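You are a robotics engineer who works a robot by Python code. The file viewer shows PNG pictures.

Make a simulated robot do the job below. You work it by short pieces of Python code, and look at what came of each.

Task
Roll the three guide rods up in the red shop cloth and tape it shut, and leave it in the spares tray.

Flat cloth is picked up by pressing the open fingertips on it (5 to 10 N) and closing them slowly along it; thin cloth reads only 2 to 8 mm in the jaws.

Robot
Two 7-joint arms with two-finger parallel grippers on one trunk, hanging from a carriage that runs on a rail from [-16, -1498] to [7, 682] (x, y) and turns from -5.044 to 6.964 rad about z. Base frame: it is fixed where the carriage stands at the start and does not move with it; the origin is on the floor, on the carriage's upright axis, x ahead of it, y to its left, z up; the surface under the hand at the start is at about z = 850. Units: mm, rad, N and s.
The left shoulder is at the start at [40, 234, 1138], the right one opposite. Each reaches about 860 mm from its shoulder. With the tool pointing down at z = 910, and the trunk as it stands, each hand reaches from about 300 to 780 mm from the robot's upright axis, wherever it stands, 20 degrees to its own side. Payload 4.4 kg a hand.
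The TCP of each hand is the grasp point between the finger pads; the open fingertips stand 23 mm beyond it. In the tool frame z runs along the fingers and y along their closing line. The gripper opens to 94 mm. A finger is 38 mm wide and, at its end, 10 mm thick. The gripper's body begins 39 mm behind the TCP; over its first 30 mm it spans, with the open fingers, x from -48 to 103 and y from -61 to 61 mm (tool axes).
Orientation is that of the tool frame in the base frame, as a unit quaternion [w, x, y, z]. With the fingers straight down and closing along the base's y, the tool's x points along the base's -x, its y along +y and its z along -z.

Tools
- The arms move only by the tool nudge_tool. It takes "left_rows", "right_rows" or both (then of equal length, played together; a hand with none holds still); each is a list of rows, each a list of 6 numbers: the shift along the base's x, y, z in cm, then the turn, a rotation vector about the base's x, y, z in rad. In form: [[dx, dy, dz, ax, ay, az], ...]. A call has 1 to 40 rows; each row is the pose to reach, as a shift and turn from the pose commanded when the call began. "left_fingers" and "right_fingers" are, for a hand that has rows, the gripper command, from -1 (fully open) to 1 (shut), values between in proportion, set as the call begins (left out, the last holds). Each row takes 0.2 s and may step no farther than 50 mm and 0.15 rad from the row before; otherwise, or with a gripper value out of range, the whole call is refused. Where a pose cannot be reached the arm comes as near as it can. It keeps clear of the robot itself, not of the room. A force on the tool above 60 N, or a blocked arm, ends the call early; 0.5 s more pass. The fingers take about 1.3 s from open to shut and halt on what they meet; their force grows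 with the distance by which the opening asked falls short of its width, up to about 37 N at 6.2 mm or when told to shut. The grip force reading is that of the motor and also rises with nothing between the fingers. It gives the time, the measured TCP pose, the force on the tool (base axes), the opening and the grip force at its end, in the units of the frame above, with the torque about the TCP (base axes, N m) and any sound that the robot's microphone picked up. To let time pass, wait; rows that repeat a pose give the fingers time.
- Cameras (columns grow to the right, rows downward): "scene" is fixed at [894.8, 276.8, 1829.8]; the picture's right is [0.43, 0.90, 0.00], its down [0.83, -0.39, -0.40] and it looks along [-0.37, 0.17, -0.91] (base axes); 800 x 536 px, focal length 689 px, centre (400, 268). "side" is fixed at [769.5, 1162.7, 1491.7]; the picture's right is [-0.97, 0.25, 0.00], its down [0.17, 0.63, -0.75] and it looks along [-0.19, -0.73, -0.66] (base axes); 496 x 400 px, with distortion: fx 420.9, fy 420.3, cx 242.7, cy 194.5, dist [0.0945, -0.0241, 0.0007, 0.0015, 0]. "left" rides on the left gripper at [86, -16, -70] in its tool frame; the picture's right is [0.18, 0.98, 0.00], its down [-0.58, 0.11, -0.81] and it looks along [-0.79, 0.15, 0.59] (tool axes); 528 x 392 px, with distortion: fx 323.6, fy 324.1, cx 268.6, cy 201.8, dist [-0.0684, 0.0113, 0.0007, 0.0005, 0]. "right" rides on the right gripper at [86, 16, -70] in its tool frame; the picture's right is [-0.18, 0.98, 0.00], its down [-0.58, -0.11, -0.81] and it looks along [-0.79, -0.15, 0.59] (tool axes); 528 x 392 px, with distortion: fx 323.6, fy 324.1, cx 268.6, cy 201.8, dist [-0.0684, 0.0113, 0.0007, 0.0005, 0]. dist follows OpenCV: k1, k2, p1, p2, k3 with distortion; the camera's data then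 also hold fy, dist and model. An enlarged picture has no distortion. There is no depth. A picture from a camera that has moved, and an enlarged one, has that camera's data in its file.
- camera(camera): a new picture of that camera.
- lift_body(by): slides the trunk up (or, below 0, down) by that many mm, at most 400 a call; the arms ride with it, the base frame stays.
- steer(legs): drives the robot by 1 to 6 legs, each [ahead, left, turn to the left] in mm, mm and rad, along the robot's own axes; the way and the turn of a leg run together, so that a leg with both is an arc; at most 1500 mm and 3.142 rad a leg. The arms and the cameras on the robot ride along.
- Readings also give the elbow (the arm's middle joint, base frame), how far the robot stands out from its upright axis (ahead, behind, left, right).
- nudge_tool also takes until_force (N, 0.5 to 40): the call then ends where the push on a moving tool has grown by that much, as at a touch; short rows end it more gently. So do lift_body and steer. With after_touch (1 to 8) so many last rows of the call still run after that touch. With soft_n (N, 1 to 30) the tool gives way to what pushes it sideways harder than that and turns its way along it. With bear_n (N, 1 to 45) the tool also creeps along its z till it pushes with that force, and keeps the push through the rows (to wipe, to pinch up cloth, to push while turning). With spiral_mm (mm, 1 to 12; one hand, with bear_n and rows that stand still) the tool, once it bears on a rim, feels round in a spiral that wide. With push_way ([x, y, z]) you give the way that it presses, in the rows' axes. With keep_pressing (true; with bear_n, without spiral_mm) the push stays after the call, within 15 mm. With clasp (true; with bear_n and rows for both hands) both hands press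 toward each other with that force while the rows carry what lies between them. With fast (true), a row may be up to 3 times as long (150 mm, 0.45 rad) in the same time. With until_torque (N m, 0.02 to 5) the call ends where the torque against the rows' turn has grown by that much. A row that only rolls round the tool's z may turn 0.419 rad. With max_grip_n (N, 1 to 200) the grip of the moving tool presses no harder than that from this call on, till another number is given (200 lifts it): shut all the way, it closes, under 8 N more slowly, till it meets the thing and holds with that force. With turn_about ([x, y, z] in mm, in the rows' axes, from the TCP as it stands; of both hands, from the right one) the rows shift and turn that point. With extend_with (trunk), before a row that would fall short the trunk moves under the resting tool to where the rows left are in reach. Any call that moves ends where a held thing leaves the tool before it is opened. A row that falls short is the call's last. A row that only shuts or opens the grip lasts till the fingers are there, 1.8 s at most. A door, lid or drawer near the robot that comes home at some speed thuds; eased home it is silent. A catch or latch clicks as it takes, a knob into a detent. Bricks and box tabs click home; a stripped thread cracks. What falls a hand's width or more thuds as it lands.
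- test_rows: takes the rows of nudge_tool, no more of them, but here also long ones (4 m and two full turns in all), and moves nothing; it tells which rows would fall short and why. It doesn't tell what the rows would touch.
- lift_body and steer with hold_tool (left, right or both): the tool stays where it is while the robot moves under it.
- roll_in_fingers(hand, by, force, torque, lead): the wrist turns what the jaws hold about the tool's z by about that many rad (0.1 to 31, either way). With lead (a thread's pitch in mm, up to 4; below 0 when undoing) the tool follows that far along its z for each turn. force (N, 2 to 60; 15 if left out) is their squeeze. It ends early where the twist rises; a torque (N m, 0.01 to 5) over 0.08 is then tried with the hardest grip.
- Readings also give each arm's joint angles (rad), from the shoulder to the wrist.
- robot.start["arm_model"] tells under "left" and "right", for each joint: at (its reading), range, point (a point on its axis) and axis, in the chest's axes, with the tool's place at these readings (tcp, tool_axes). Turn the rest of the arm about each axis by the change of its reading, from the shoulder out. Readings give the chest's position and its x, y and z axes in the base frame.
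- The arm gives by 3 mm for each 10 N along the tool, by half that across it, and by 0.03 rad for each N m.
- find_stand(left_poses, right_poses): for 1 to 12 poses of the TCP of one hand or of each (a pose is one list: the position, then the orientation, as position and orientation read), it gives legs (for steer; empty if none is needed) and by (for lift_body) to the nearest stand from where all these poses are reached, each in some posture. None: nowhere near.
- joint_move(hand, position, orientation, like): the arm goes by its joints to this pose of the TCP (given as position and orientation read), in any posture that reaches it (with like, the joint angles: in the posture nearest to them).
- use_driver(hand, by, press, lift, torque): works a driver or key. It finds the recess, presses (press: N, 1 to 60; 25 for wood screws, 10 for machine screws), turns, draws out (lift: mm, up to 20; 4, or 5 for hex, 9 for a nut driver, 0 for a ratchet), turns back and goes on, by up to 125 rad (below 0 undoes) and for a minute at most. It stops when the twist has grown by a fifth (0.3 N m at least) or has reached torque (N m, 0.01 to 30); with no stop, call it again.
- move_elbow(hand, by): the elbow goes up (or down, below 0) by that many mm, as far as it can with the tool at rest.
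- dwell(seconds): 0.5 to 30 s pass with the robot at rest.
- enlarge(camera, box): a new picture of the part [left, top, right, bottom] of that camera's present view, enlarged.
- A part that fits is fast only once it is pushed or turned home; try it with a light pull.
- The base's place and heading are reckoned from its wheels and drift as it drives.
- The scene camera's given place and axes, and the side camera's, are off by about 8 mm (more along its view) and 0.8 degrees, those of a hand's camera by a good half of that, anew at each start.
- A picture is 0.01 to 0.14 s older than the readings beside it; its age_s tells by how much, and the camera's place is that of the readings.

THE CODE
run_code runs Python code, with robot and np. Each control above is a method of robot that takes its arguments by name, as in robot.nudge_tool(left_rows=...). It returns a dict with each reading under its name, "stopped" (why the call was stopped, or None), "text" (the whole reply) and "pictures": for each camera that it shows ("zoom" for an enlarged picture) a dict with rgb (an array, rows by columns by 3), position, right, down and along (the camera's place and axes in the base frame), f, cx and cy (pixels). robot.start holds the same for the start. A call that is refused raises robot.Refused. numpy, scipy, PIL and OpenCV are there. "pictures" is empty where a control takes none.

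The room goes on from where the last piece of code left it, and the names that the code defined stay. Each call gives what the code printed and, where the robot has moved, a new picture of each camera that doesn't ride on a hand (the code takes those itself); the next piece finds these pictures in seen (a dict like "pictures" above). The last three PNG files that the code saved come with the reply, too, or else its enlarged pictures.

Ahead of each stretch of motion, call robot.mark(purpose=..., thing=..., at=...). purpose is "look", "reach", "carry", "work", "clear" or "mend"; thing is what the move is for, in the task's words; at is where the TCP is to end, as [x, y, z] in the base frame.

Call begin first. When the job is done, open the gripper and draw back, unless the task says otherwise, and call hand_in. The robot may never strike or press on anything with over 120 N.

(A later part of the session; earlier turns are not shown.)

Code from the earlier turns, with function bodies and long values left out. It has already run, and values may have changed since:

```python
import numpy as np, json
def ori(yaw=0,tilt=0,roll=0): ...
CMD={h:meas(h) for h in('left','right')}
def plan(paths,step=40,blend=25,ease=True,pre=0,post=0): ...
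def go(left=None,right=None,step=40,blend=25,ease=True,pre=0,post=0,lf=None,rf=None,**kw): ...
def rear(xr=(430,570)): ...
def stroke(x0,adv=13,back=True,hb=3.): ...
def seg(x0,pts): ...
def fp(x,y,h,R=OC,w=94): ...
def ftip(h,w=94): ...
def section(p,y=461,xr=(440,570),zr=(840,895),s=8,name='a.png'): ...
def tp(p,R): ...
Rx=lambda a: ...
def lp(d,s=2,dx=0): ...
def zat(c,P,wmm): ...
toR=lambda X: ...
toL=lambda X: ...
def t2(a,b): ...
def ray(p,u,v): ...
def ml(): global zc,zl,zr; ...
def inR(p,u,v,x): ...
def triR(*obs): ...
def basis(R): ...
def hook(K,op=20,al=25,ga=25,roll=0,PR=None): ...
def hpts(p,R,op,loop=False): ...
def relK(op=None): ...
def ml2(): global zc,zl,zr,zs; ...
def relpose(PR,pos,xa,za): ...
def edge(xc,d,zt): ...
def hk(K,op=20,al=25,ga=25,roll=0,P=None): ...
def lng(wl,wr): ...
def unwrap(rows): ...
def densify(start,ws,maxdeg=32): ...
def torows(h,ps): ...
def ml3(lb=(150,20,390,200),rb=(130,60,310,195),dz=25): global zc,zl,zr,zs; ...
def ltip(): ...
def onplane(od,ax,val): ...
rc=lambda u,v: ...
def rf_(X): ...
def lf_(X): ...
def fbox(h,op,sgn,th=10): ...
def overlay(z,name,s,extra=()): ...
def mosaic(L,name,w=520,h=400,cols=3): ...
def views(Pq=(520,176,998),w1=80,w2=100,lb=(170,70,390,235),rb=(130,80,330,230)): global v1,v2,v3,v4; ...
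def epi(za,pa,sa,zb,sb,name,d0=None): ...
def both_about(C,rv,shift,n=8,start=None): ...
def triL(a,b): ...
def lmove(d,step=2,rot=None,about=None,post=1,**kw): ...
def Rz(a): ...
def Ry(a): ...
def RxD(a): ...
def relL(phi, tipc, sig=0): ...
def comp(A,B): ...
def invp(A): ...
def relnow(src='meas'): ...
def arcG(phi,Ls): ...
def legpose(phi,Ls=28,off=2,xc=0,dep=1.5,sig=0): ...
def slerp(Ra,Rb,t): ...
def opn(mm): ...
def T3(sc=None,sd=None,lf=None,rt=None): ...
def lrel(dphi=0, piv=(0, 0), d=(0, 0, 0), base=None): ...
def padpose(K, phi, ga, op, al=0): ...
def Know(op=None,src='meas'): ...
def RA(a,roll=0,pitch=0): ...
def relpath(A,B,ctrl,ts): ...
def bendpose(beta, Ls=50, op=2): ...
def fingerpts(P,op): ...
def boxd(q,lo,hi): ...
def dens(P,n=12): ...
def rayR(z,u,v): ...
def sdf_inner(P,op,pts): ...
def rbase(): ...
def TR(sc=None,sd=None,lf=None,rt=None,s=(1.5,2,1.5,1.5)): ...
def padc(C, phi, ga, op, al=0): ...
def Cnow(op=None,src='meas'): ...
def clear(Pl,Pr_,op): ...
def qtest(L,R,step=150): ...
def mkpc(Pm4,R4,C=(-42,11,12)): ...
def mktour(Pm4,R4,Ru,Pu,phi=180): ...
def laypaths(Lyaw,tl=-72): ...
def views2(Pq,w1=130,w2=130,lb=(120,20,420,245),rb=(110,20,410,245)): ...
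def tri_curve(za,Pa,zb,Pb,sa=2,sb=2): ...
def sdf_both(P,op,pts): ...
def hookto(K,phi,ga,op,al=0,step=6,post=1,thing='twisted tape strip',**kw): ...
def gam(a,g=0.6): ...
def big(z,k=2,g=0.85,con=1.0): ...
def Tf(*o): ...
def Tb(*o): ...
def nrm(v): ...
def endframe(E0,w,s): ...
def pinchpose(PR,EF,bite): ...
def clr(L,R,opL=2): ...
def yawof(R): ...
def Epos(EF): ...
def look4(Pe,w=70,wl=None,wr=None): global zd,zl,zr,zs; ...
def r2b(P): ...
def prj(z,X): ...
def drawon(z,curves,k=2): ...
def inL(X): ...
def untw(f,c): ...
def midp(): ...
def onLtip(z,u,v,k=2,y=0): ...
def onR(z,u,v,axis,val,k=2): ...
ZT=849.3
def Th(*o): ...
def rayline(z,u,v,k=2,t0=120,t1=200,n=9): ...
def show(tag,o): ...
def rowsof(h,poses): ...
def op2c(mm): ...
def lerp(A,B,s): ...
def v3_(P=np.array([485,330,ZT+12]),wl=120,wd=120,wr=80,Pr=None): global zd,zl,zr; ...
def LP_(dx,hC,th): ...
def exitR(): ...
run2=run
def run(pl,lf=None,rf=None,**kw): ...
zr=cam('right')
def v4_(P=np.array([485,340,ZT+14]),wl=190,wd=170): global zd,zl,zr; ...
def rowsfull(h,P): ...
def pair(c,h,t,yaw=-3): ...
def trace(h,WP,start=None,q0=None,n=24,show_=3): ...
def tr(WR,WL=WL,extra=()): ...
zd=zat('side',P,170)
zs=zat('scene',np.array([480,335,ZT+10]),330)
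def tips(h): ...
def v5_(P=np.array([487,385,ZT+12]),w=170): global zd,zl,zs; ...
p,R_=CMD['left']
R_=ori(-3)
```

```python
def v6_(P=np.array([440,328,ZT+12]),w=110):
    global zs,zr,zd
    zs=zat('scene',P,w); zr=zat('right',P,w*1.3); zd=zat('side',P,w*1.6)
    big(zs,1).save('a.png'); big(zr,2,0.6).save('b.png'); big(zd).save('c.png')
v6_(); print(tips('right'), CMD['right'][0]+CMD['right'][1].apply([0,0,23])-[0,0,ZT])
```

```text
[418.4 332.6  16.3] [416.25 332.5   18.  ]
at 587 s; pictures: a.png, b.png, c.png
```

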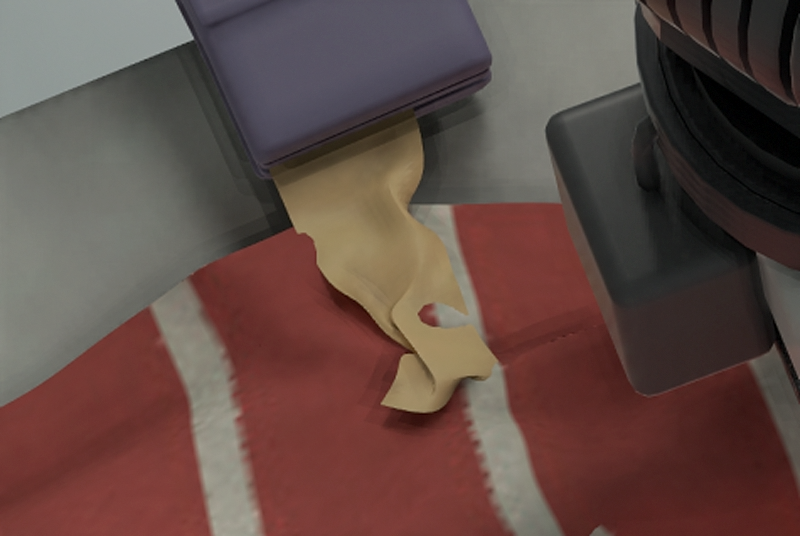

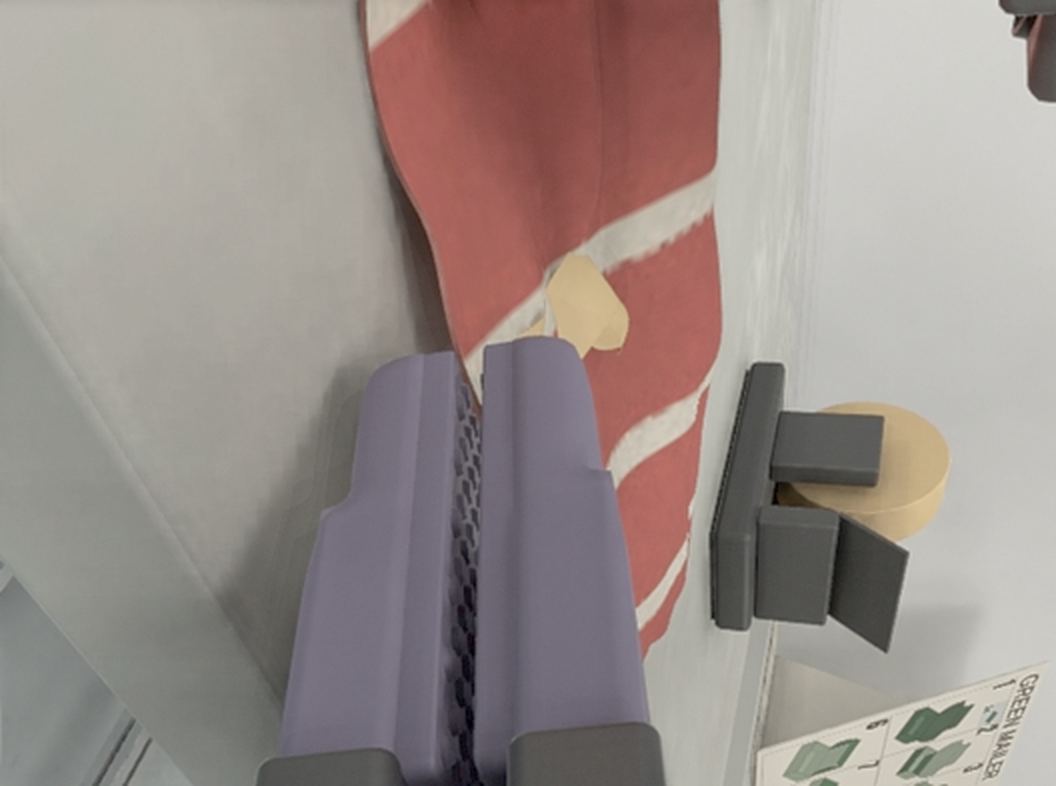

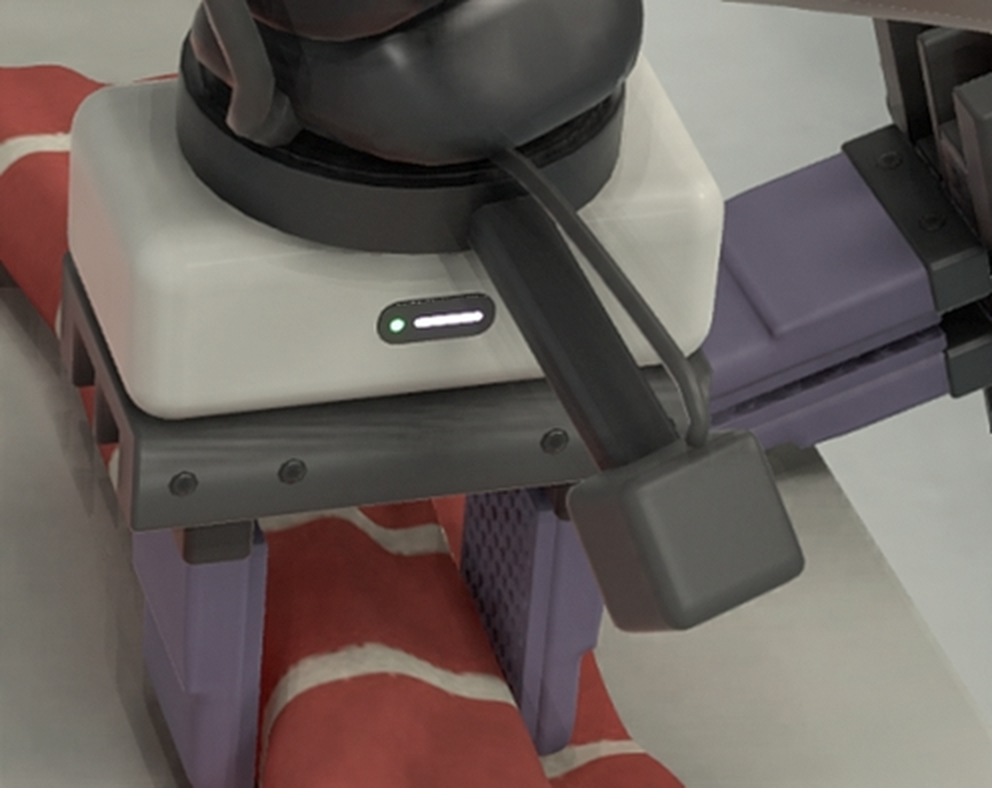

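```python
robot.mark(purpose='clear',thing="the tape's tail",at=[378,332,ZT+33])
Rr=CMD['right'][1]
r=run2(None,[tp([419,332.5,ZT+20],Rr),tp([420,332.5,ZT+22],Rr),tp([420,332.5,ZT+22],Rr)],rf=9)
v6_()
```

```text
t 588.1 stopped None
  left [489.3, 392.8, 874.1] [0.003, 0.726, 0.687, 0.003] F [-0.2, 0.6, 0.4] T [0.01, 0.07, 0.03] open 43.6 g 8.9
  right [399.5, 330.6, 874.6] [0.426, 0.559, 0.57, 0.426] F [-0.3, -0.1, -0.1] T [0.02, 0.01, -0.01] open 9.1 g 0.1
at 588 s; pictures: scene, side, a.png, b.png, c.png
```

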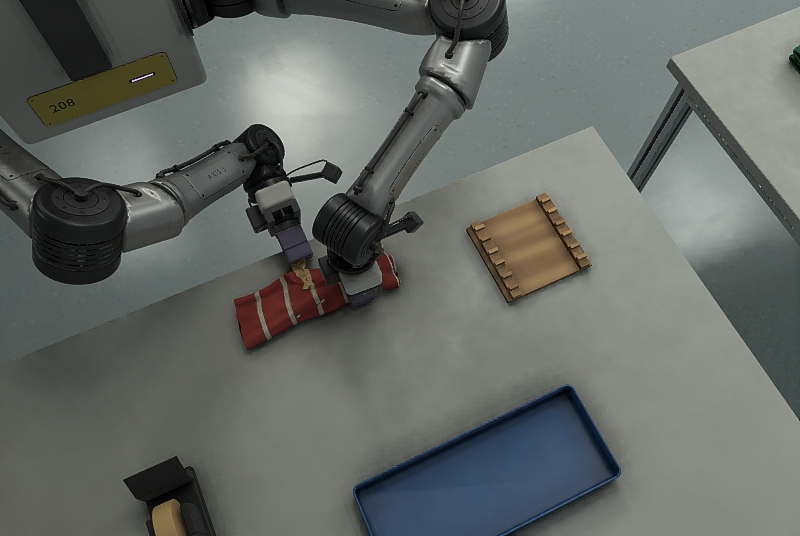

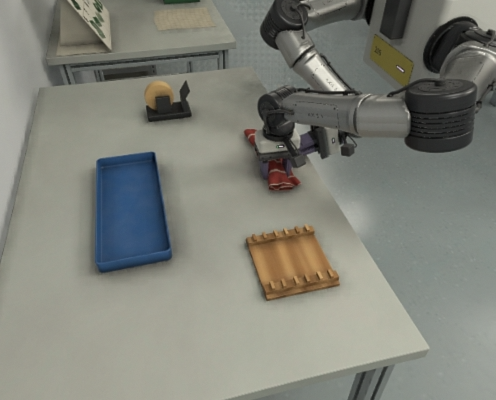

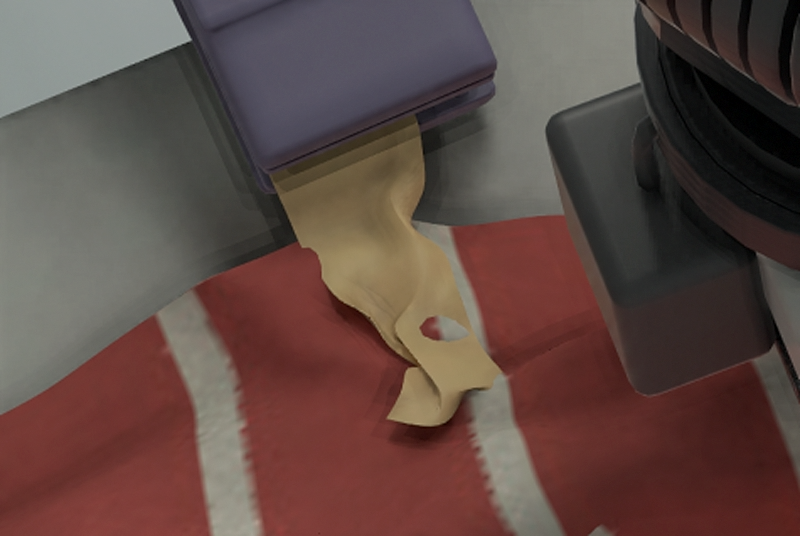

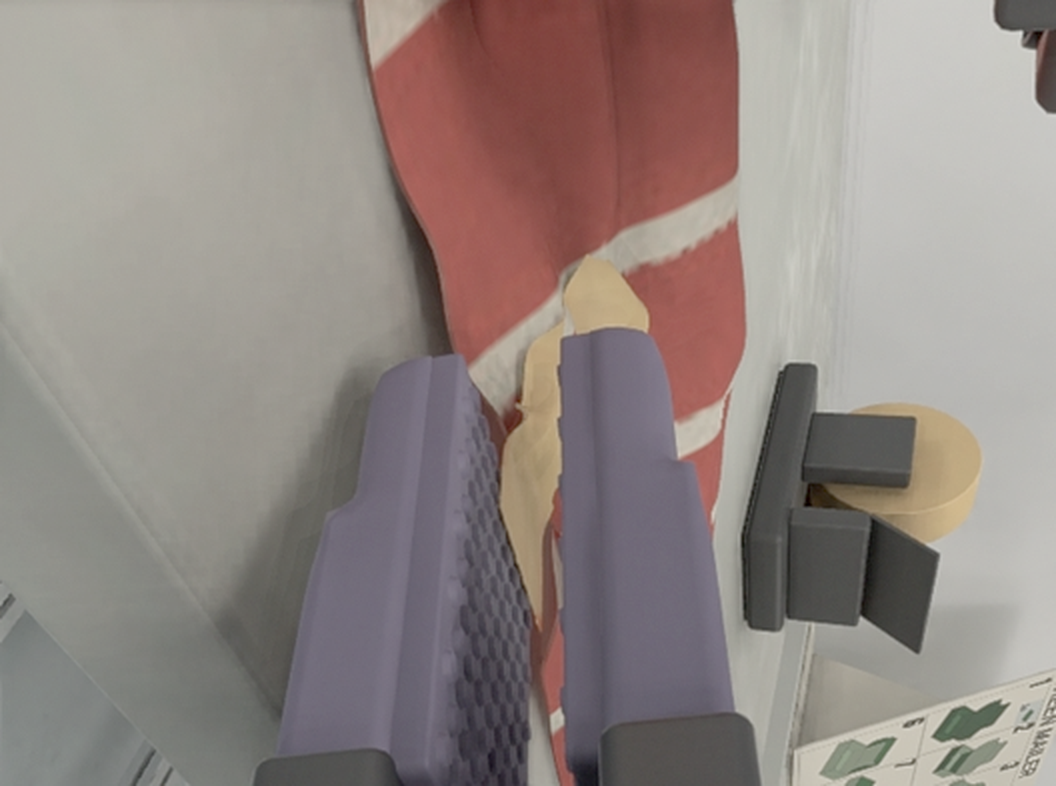

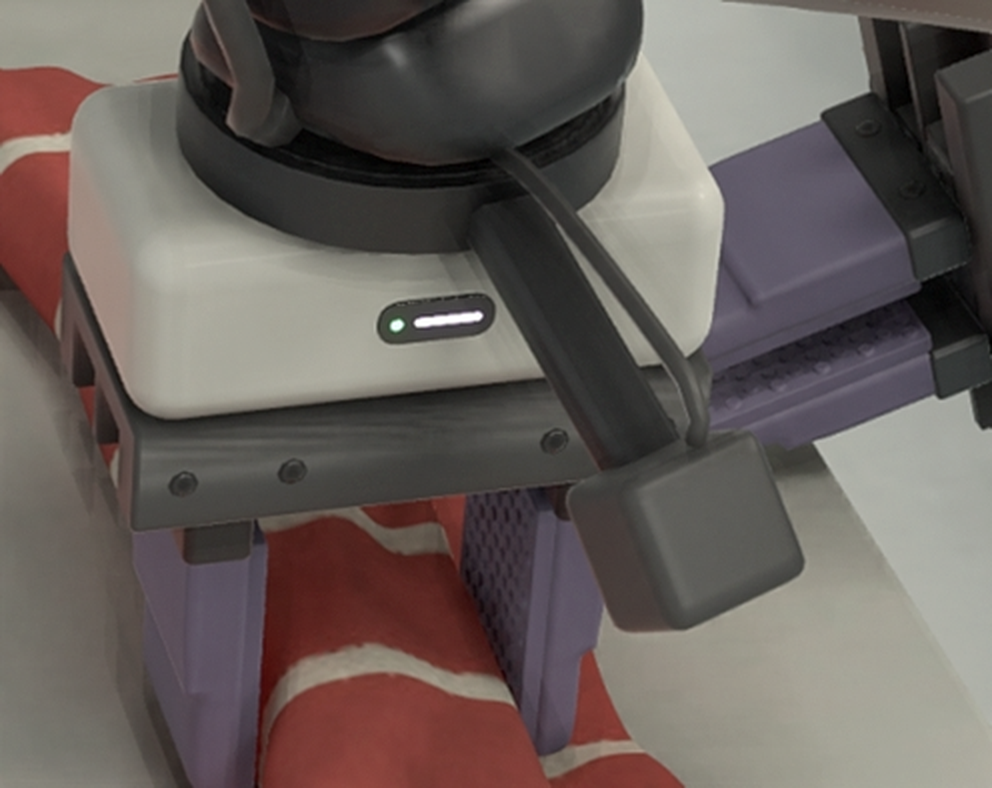

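```python
r=run2(None,[tp([420-d,332.5,ZT+22+0.15*d],Rr) for d in (2,5,8,12,16,20)])
print(tips('right')); v6_(np.array([430,328,ZT+12]))
```

```text
t 589.7 stopped None
  left [489.2, 392.8, 874.1] [0.003, 0.726, 0.687, 0.003] F [-0.6, -0.6, 1.2] T [-0.01, 0.04, 0.01] open 43.6 g 9.3
  right [379.5, 332.3, 878.9] [0.425, 0.56, 0.569, 0.426] F [0.9, -0.1, -0.6] T [0.0, 0.0, -0.01] open 9.1 g 0.1
[401.6 332.5  23.3]
at 590 s; pictures: scene, side, a.png, b.png, c.png
```

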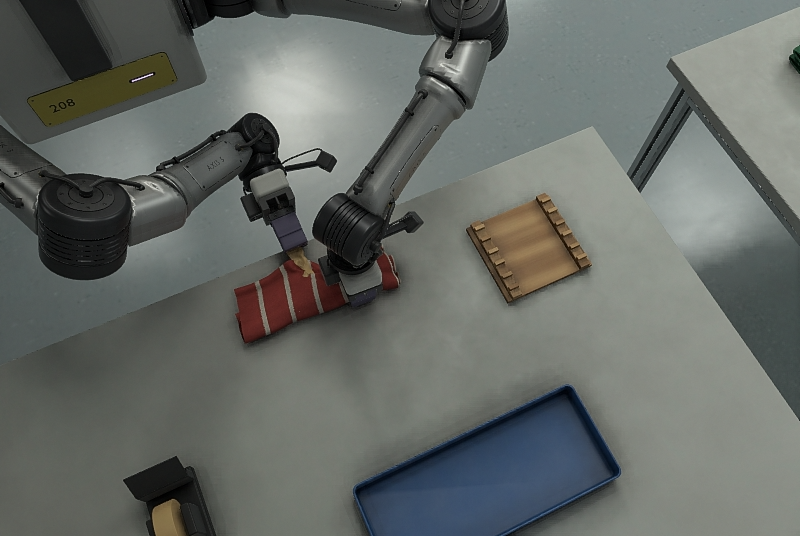

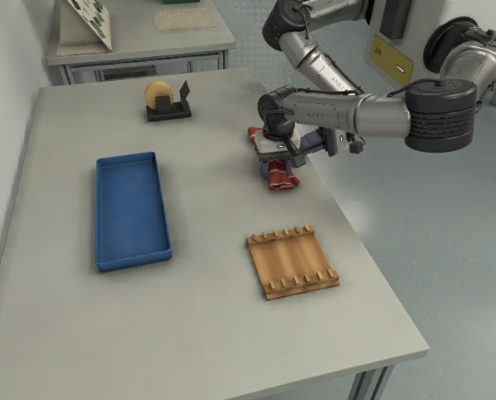

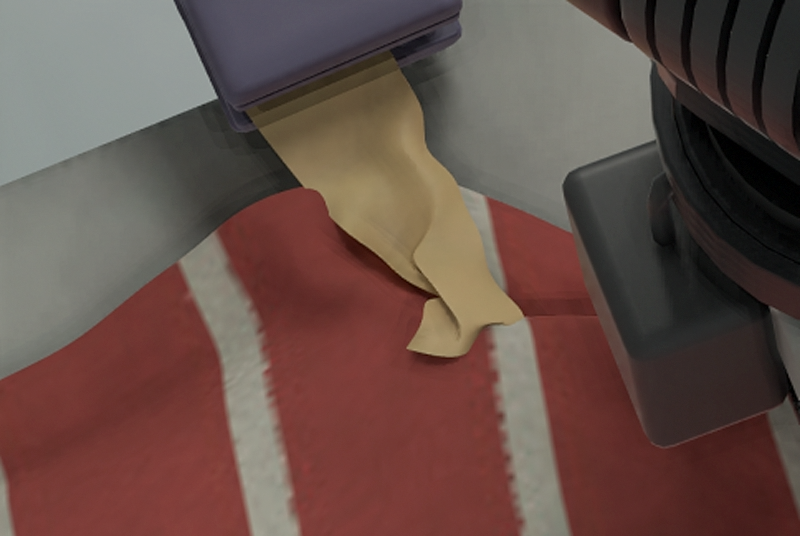

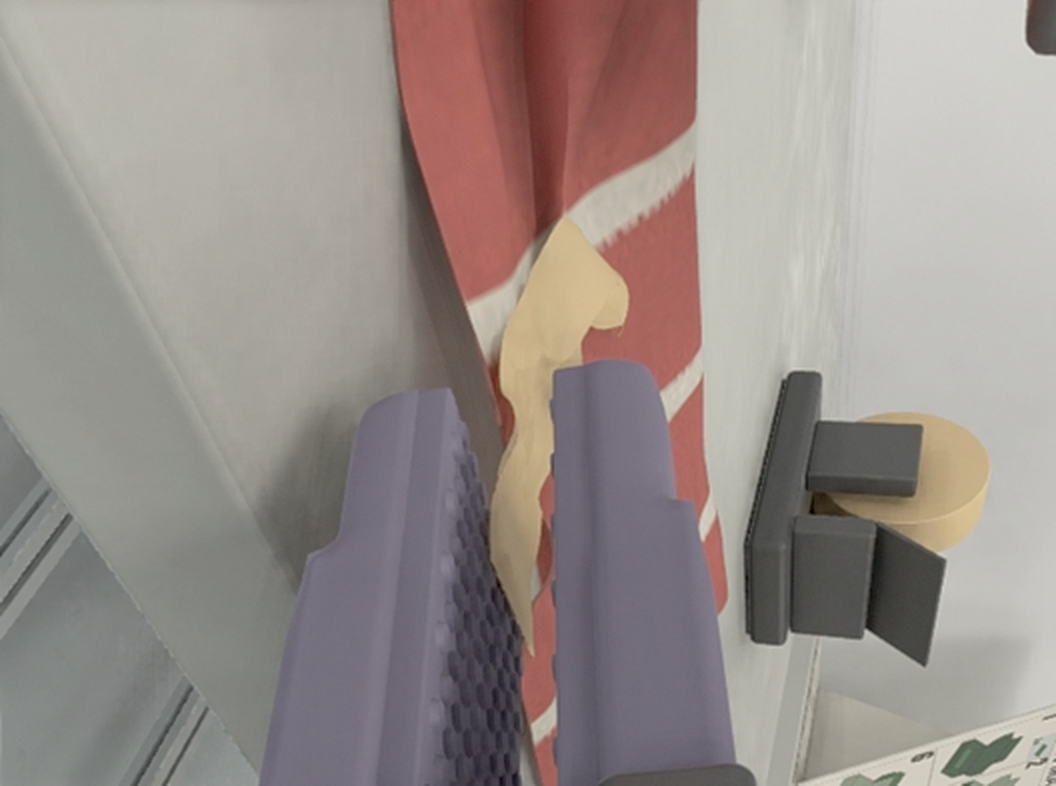

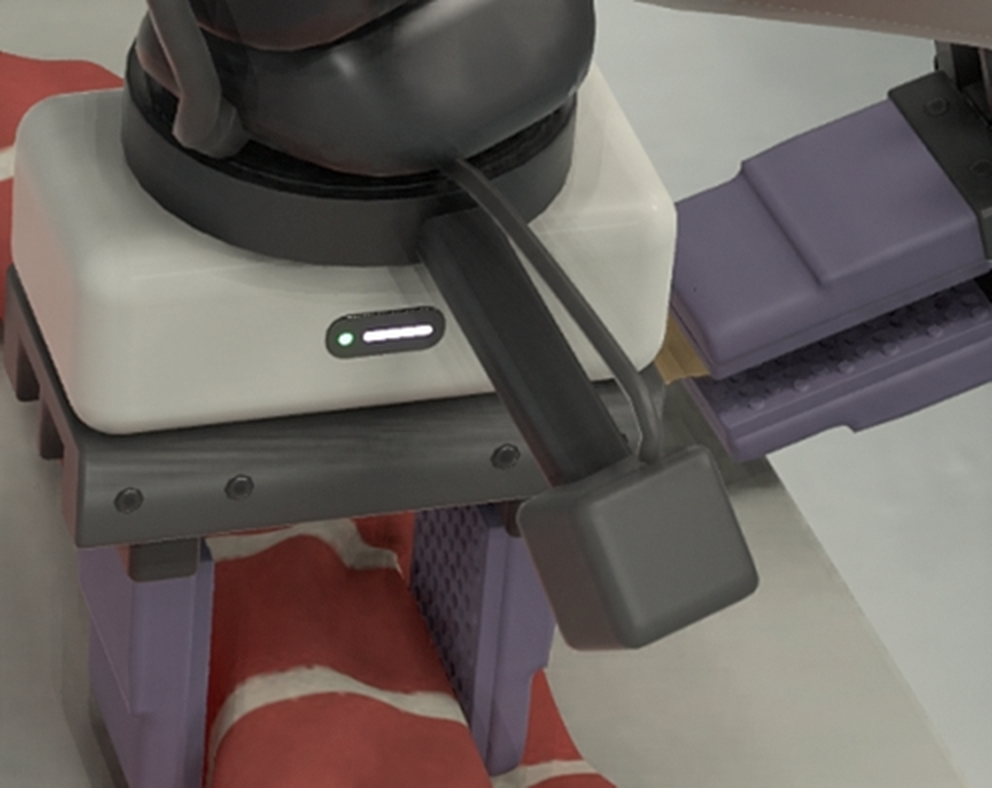

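```python
def lowtip(p,tilt,op):
    n=np.array([np.cos(np.radians(-tilt)),0,np.sin(np.radians(-tilt))])
    return tp(np.array([p[0],p[1],ZT+p[2]])+n*op/2,ori(0,tilt))
Wp=[lowtip((400,332.5,20.5),t,15) for t in (-70,-64,-57,-50,-44,-40)]
print([clr(CMD['left'],w,44) for w in Wp], qtest(None,Wp))
r=run2(None,Wp,rf=15)
print(tips('right')); v6_(np.array([425,328,ZT+14]))
```

```text
[30.8, 30.2, 30.0, 29.6, 28.6, 24.9] every row is in reach
t 591.4 stopped None
  left [488.9, 392.5, 873.9] [0.004, 0.726, 0.687, 0.004] F [0.0, -0.2, 3.0] T [-0.01, 0.01, 0.03] open 43.6 g 9.6
  right [393.5, 332.8, 891.5] [0.239, 0.661, 0.668, 0.245] F [-0.3, 0.4, 0.4] T [0.01, -0.01, 0.02] open 15.3 g 0.0
[408.3 333.1  24.6]
at 591 s; pictures: scene, side, a.png, b.png, c.png
```

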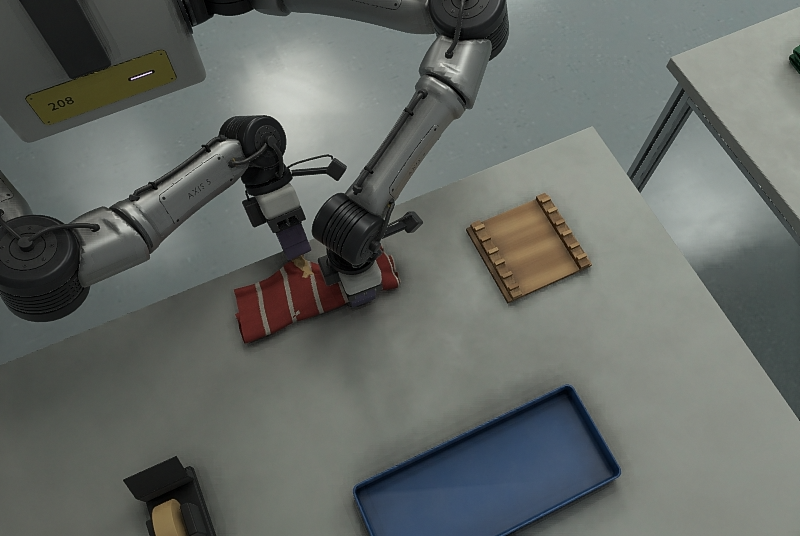

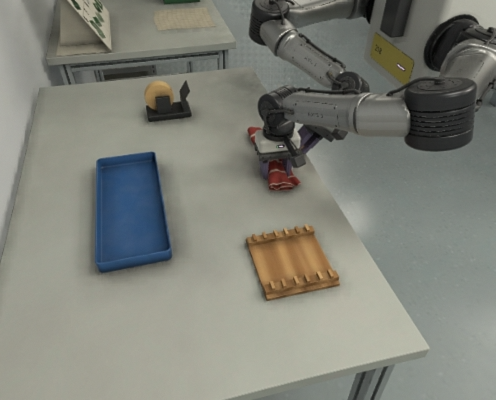

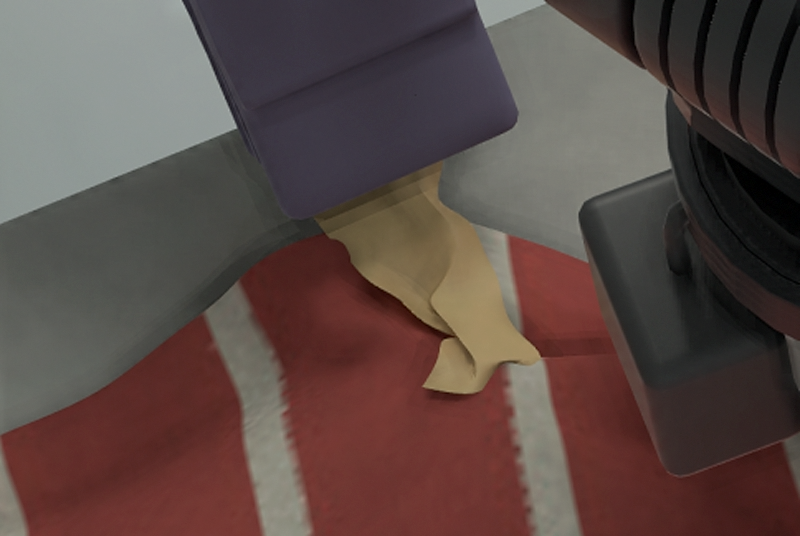

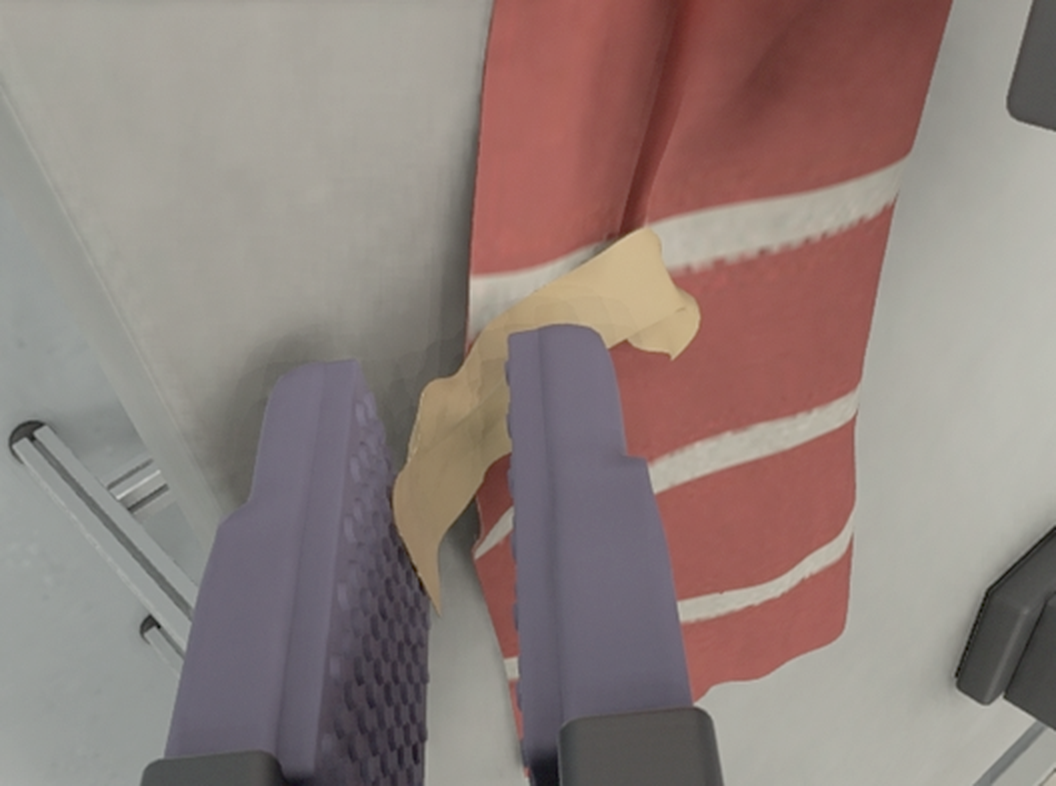

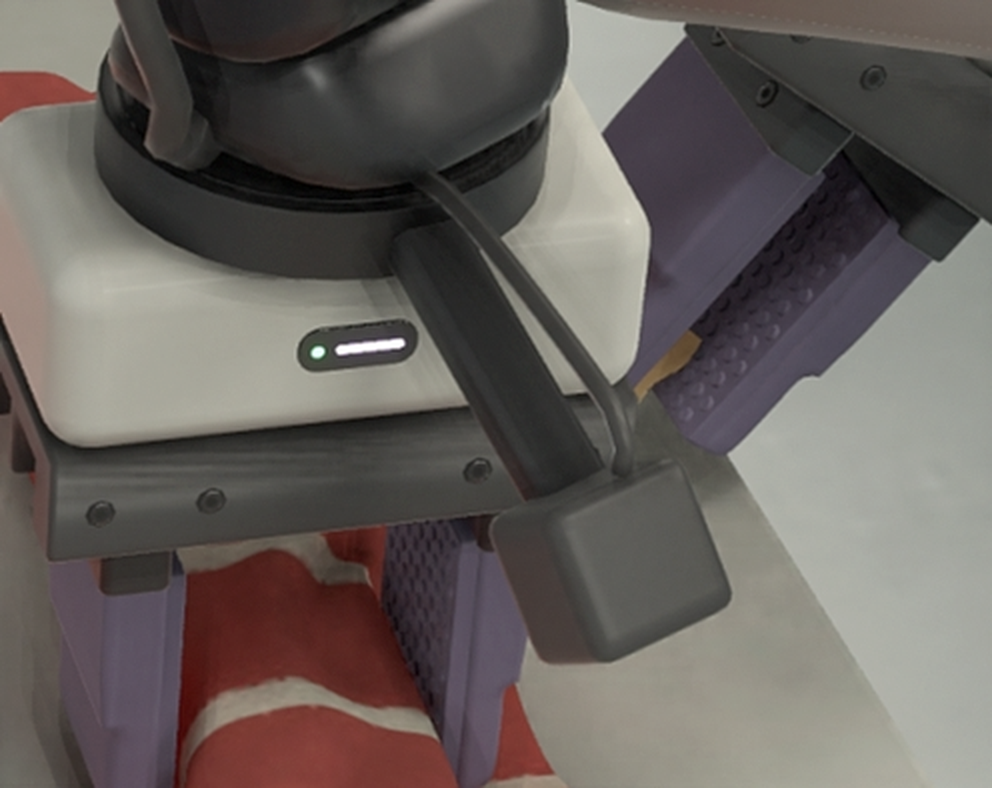

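```python
Wp=[lowtip((400-d,332.5,20.5-0.4*d),-40+0.5*d,19) for d in (1.5,3.5,6,8.5,11)]
print([clr(CMD['left'],w,44) for w in Wp])
r=run2(None,Wp,rf=19)
print(tips('right')); v6_(np.array([420,328,ZT+14]))
```

```text
[24.6, 24.0, 23.2, 22.6, 21.9]
t 592.9 stopped None
  left [488.9, 392.4, 873.9] [0.004, 0.726, 0.687, 0.004] F [0.4, 0.9, 2.5] T [0.01, -0.05, 0.04] open 43.6 g 9.3
  right [385.0, 332.2, 887.2] [0.208, 0.671, 0.68, 0.213] F [-0.1, 0.0, -0.2] T [0.03, 0.03, 0.01] open 19.2 g 0.1
[398.1 332.4  19. ]
at 593 s; pictures: scene, side, a.png, b.png, c.png
```

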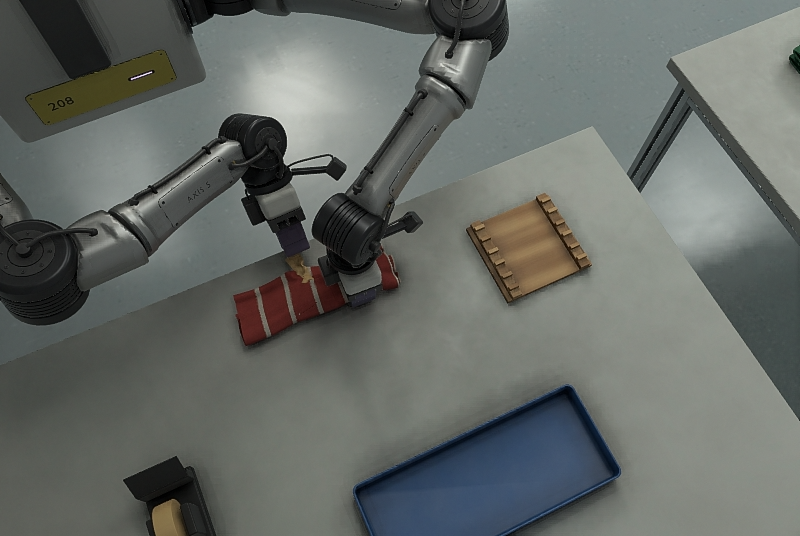

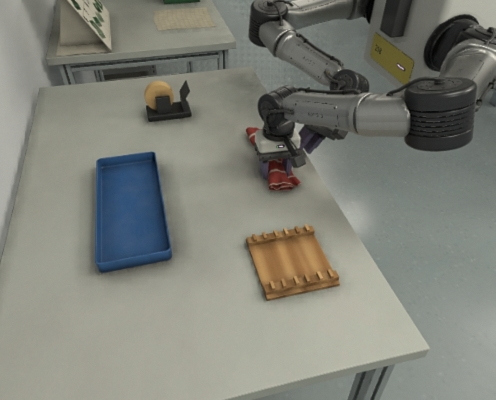

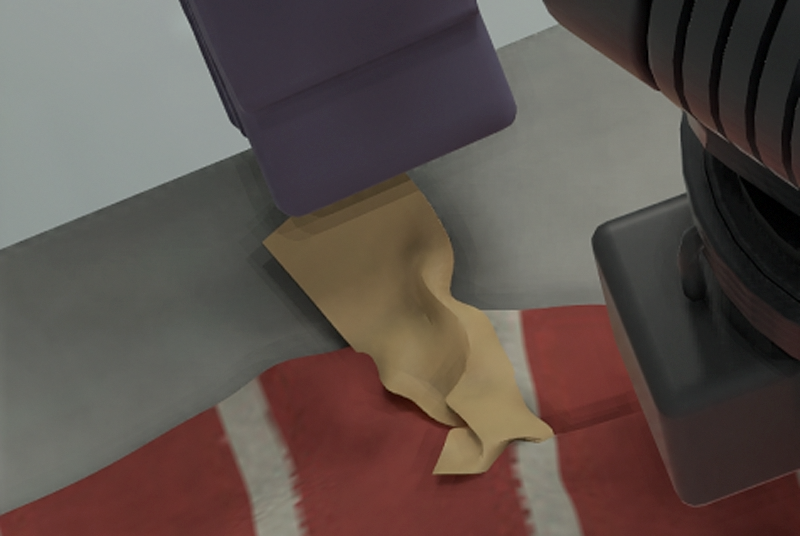

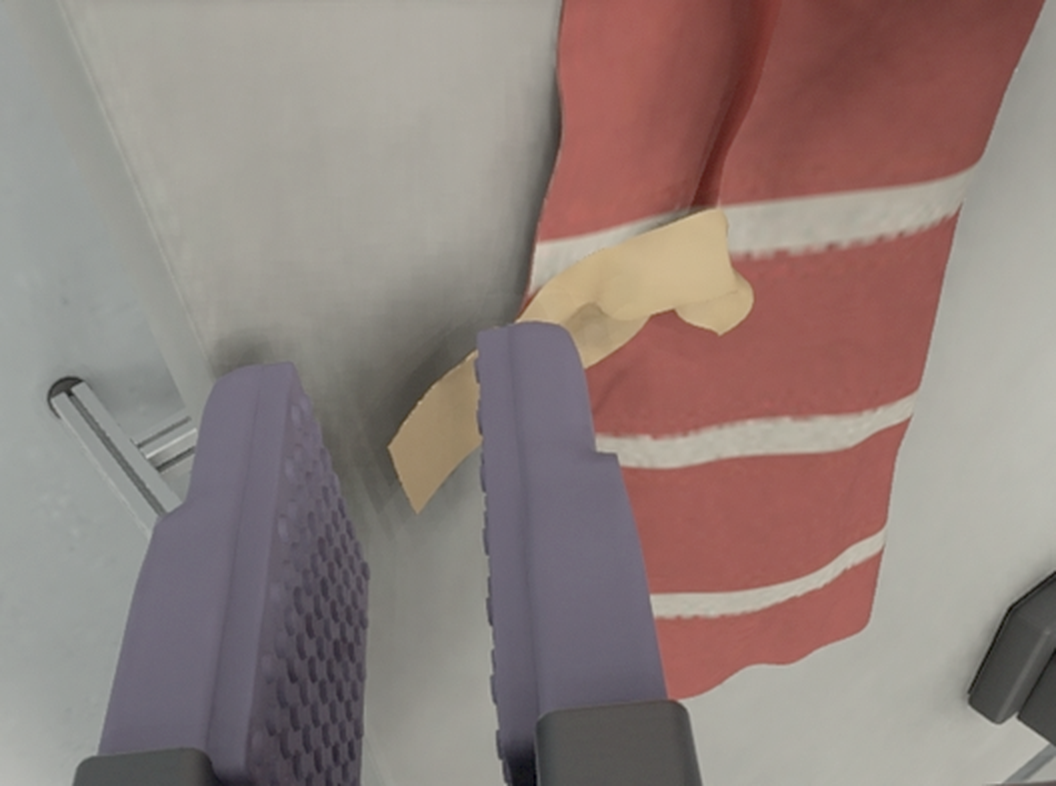

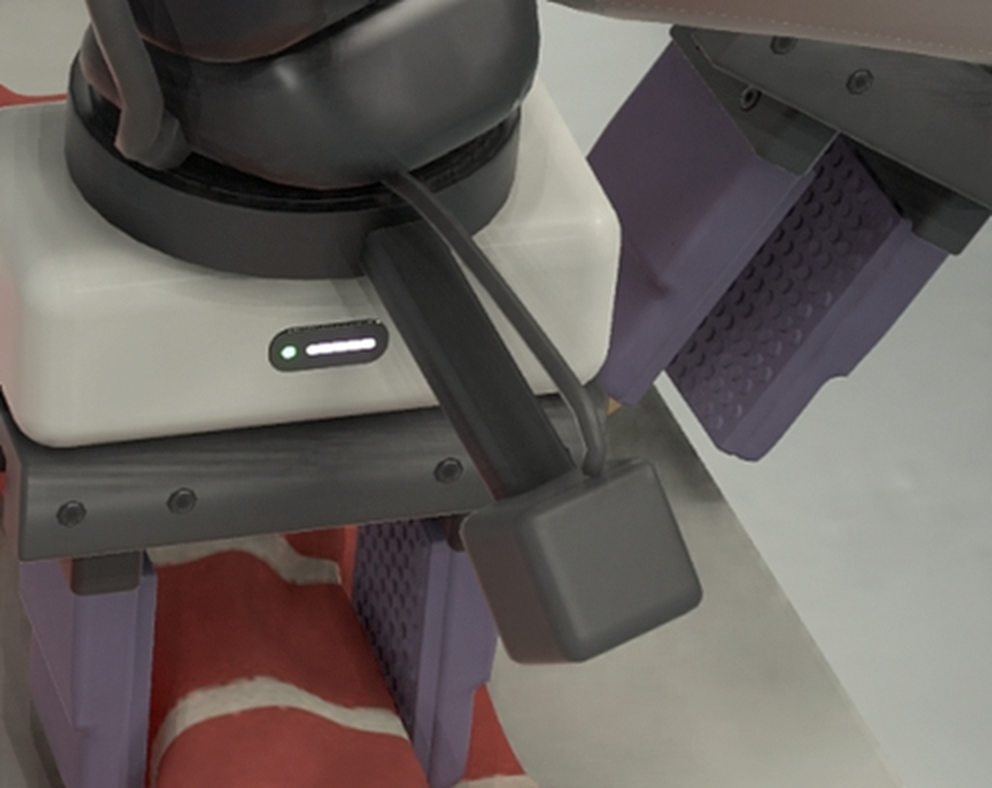

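```python
P7=[tp([394,312,ZT+50],Ry(-33)*ori(-4)),tp([425,240,ZT+72],Ry(-22)*ori(-32)),tp([468,228,ZT+70],ori(-88)),tp([478,246,ZT+56],ori(-138)),tp([479,260,ZT+38],ori(176))]
pl=plan({'right':P7},step=47,blend=25)
print(len(pl['right']),[clr(p,CMD['left'],70) for p in pl['right'][::2]])
q_=qtest(None,P7); print(q_)
if q_.startswith('every'):
    robot.mark(purpose='reach',thing='the rolled cloth with the rods',at=[480,260,ZT+26])
    r=go(right=P7,step=47,blend=25,rf=66)
    P=np.array([478,270,ZT+12])
    zr=zat('right',P,190); zs=zat('scene',np.array([470,320,ZT+10]),330); zd=zat('side',P,170)
    big(zr).save('a.png');big(zs).save('b.png');big(zd).save('c.png'); print(tips('right'))
```

```text
26 [13.6, 50.7, 54.9, 50.5, 52.5, 58.1, 66.8, 57.4, 43.7, 35.1, 31.7, 34.5, 39.2]
every row is in reach
t 598.6 stopped None
  left [488.9, 392.4, 873.8] [0.005, 0.727, 0.686, 0.005] F [0.1, -0.4, 4.5] T [-0.01, 0.0, 0.0] open 43.6 g 9.9
  right [481.9, 258.9, 910.3] [-0.005, -0.684, 0.729, -0.001] F [-0.5, 0.1, -0.8] T [-0.02, 0.01, -0.03] open 65.7 g 0.1
[481.8 258.7  38. ]
at 599 s; pictures: scene, side, a.png, b.png, c.png
```

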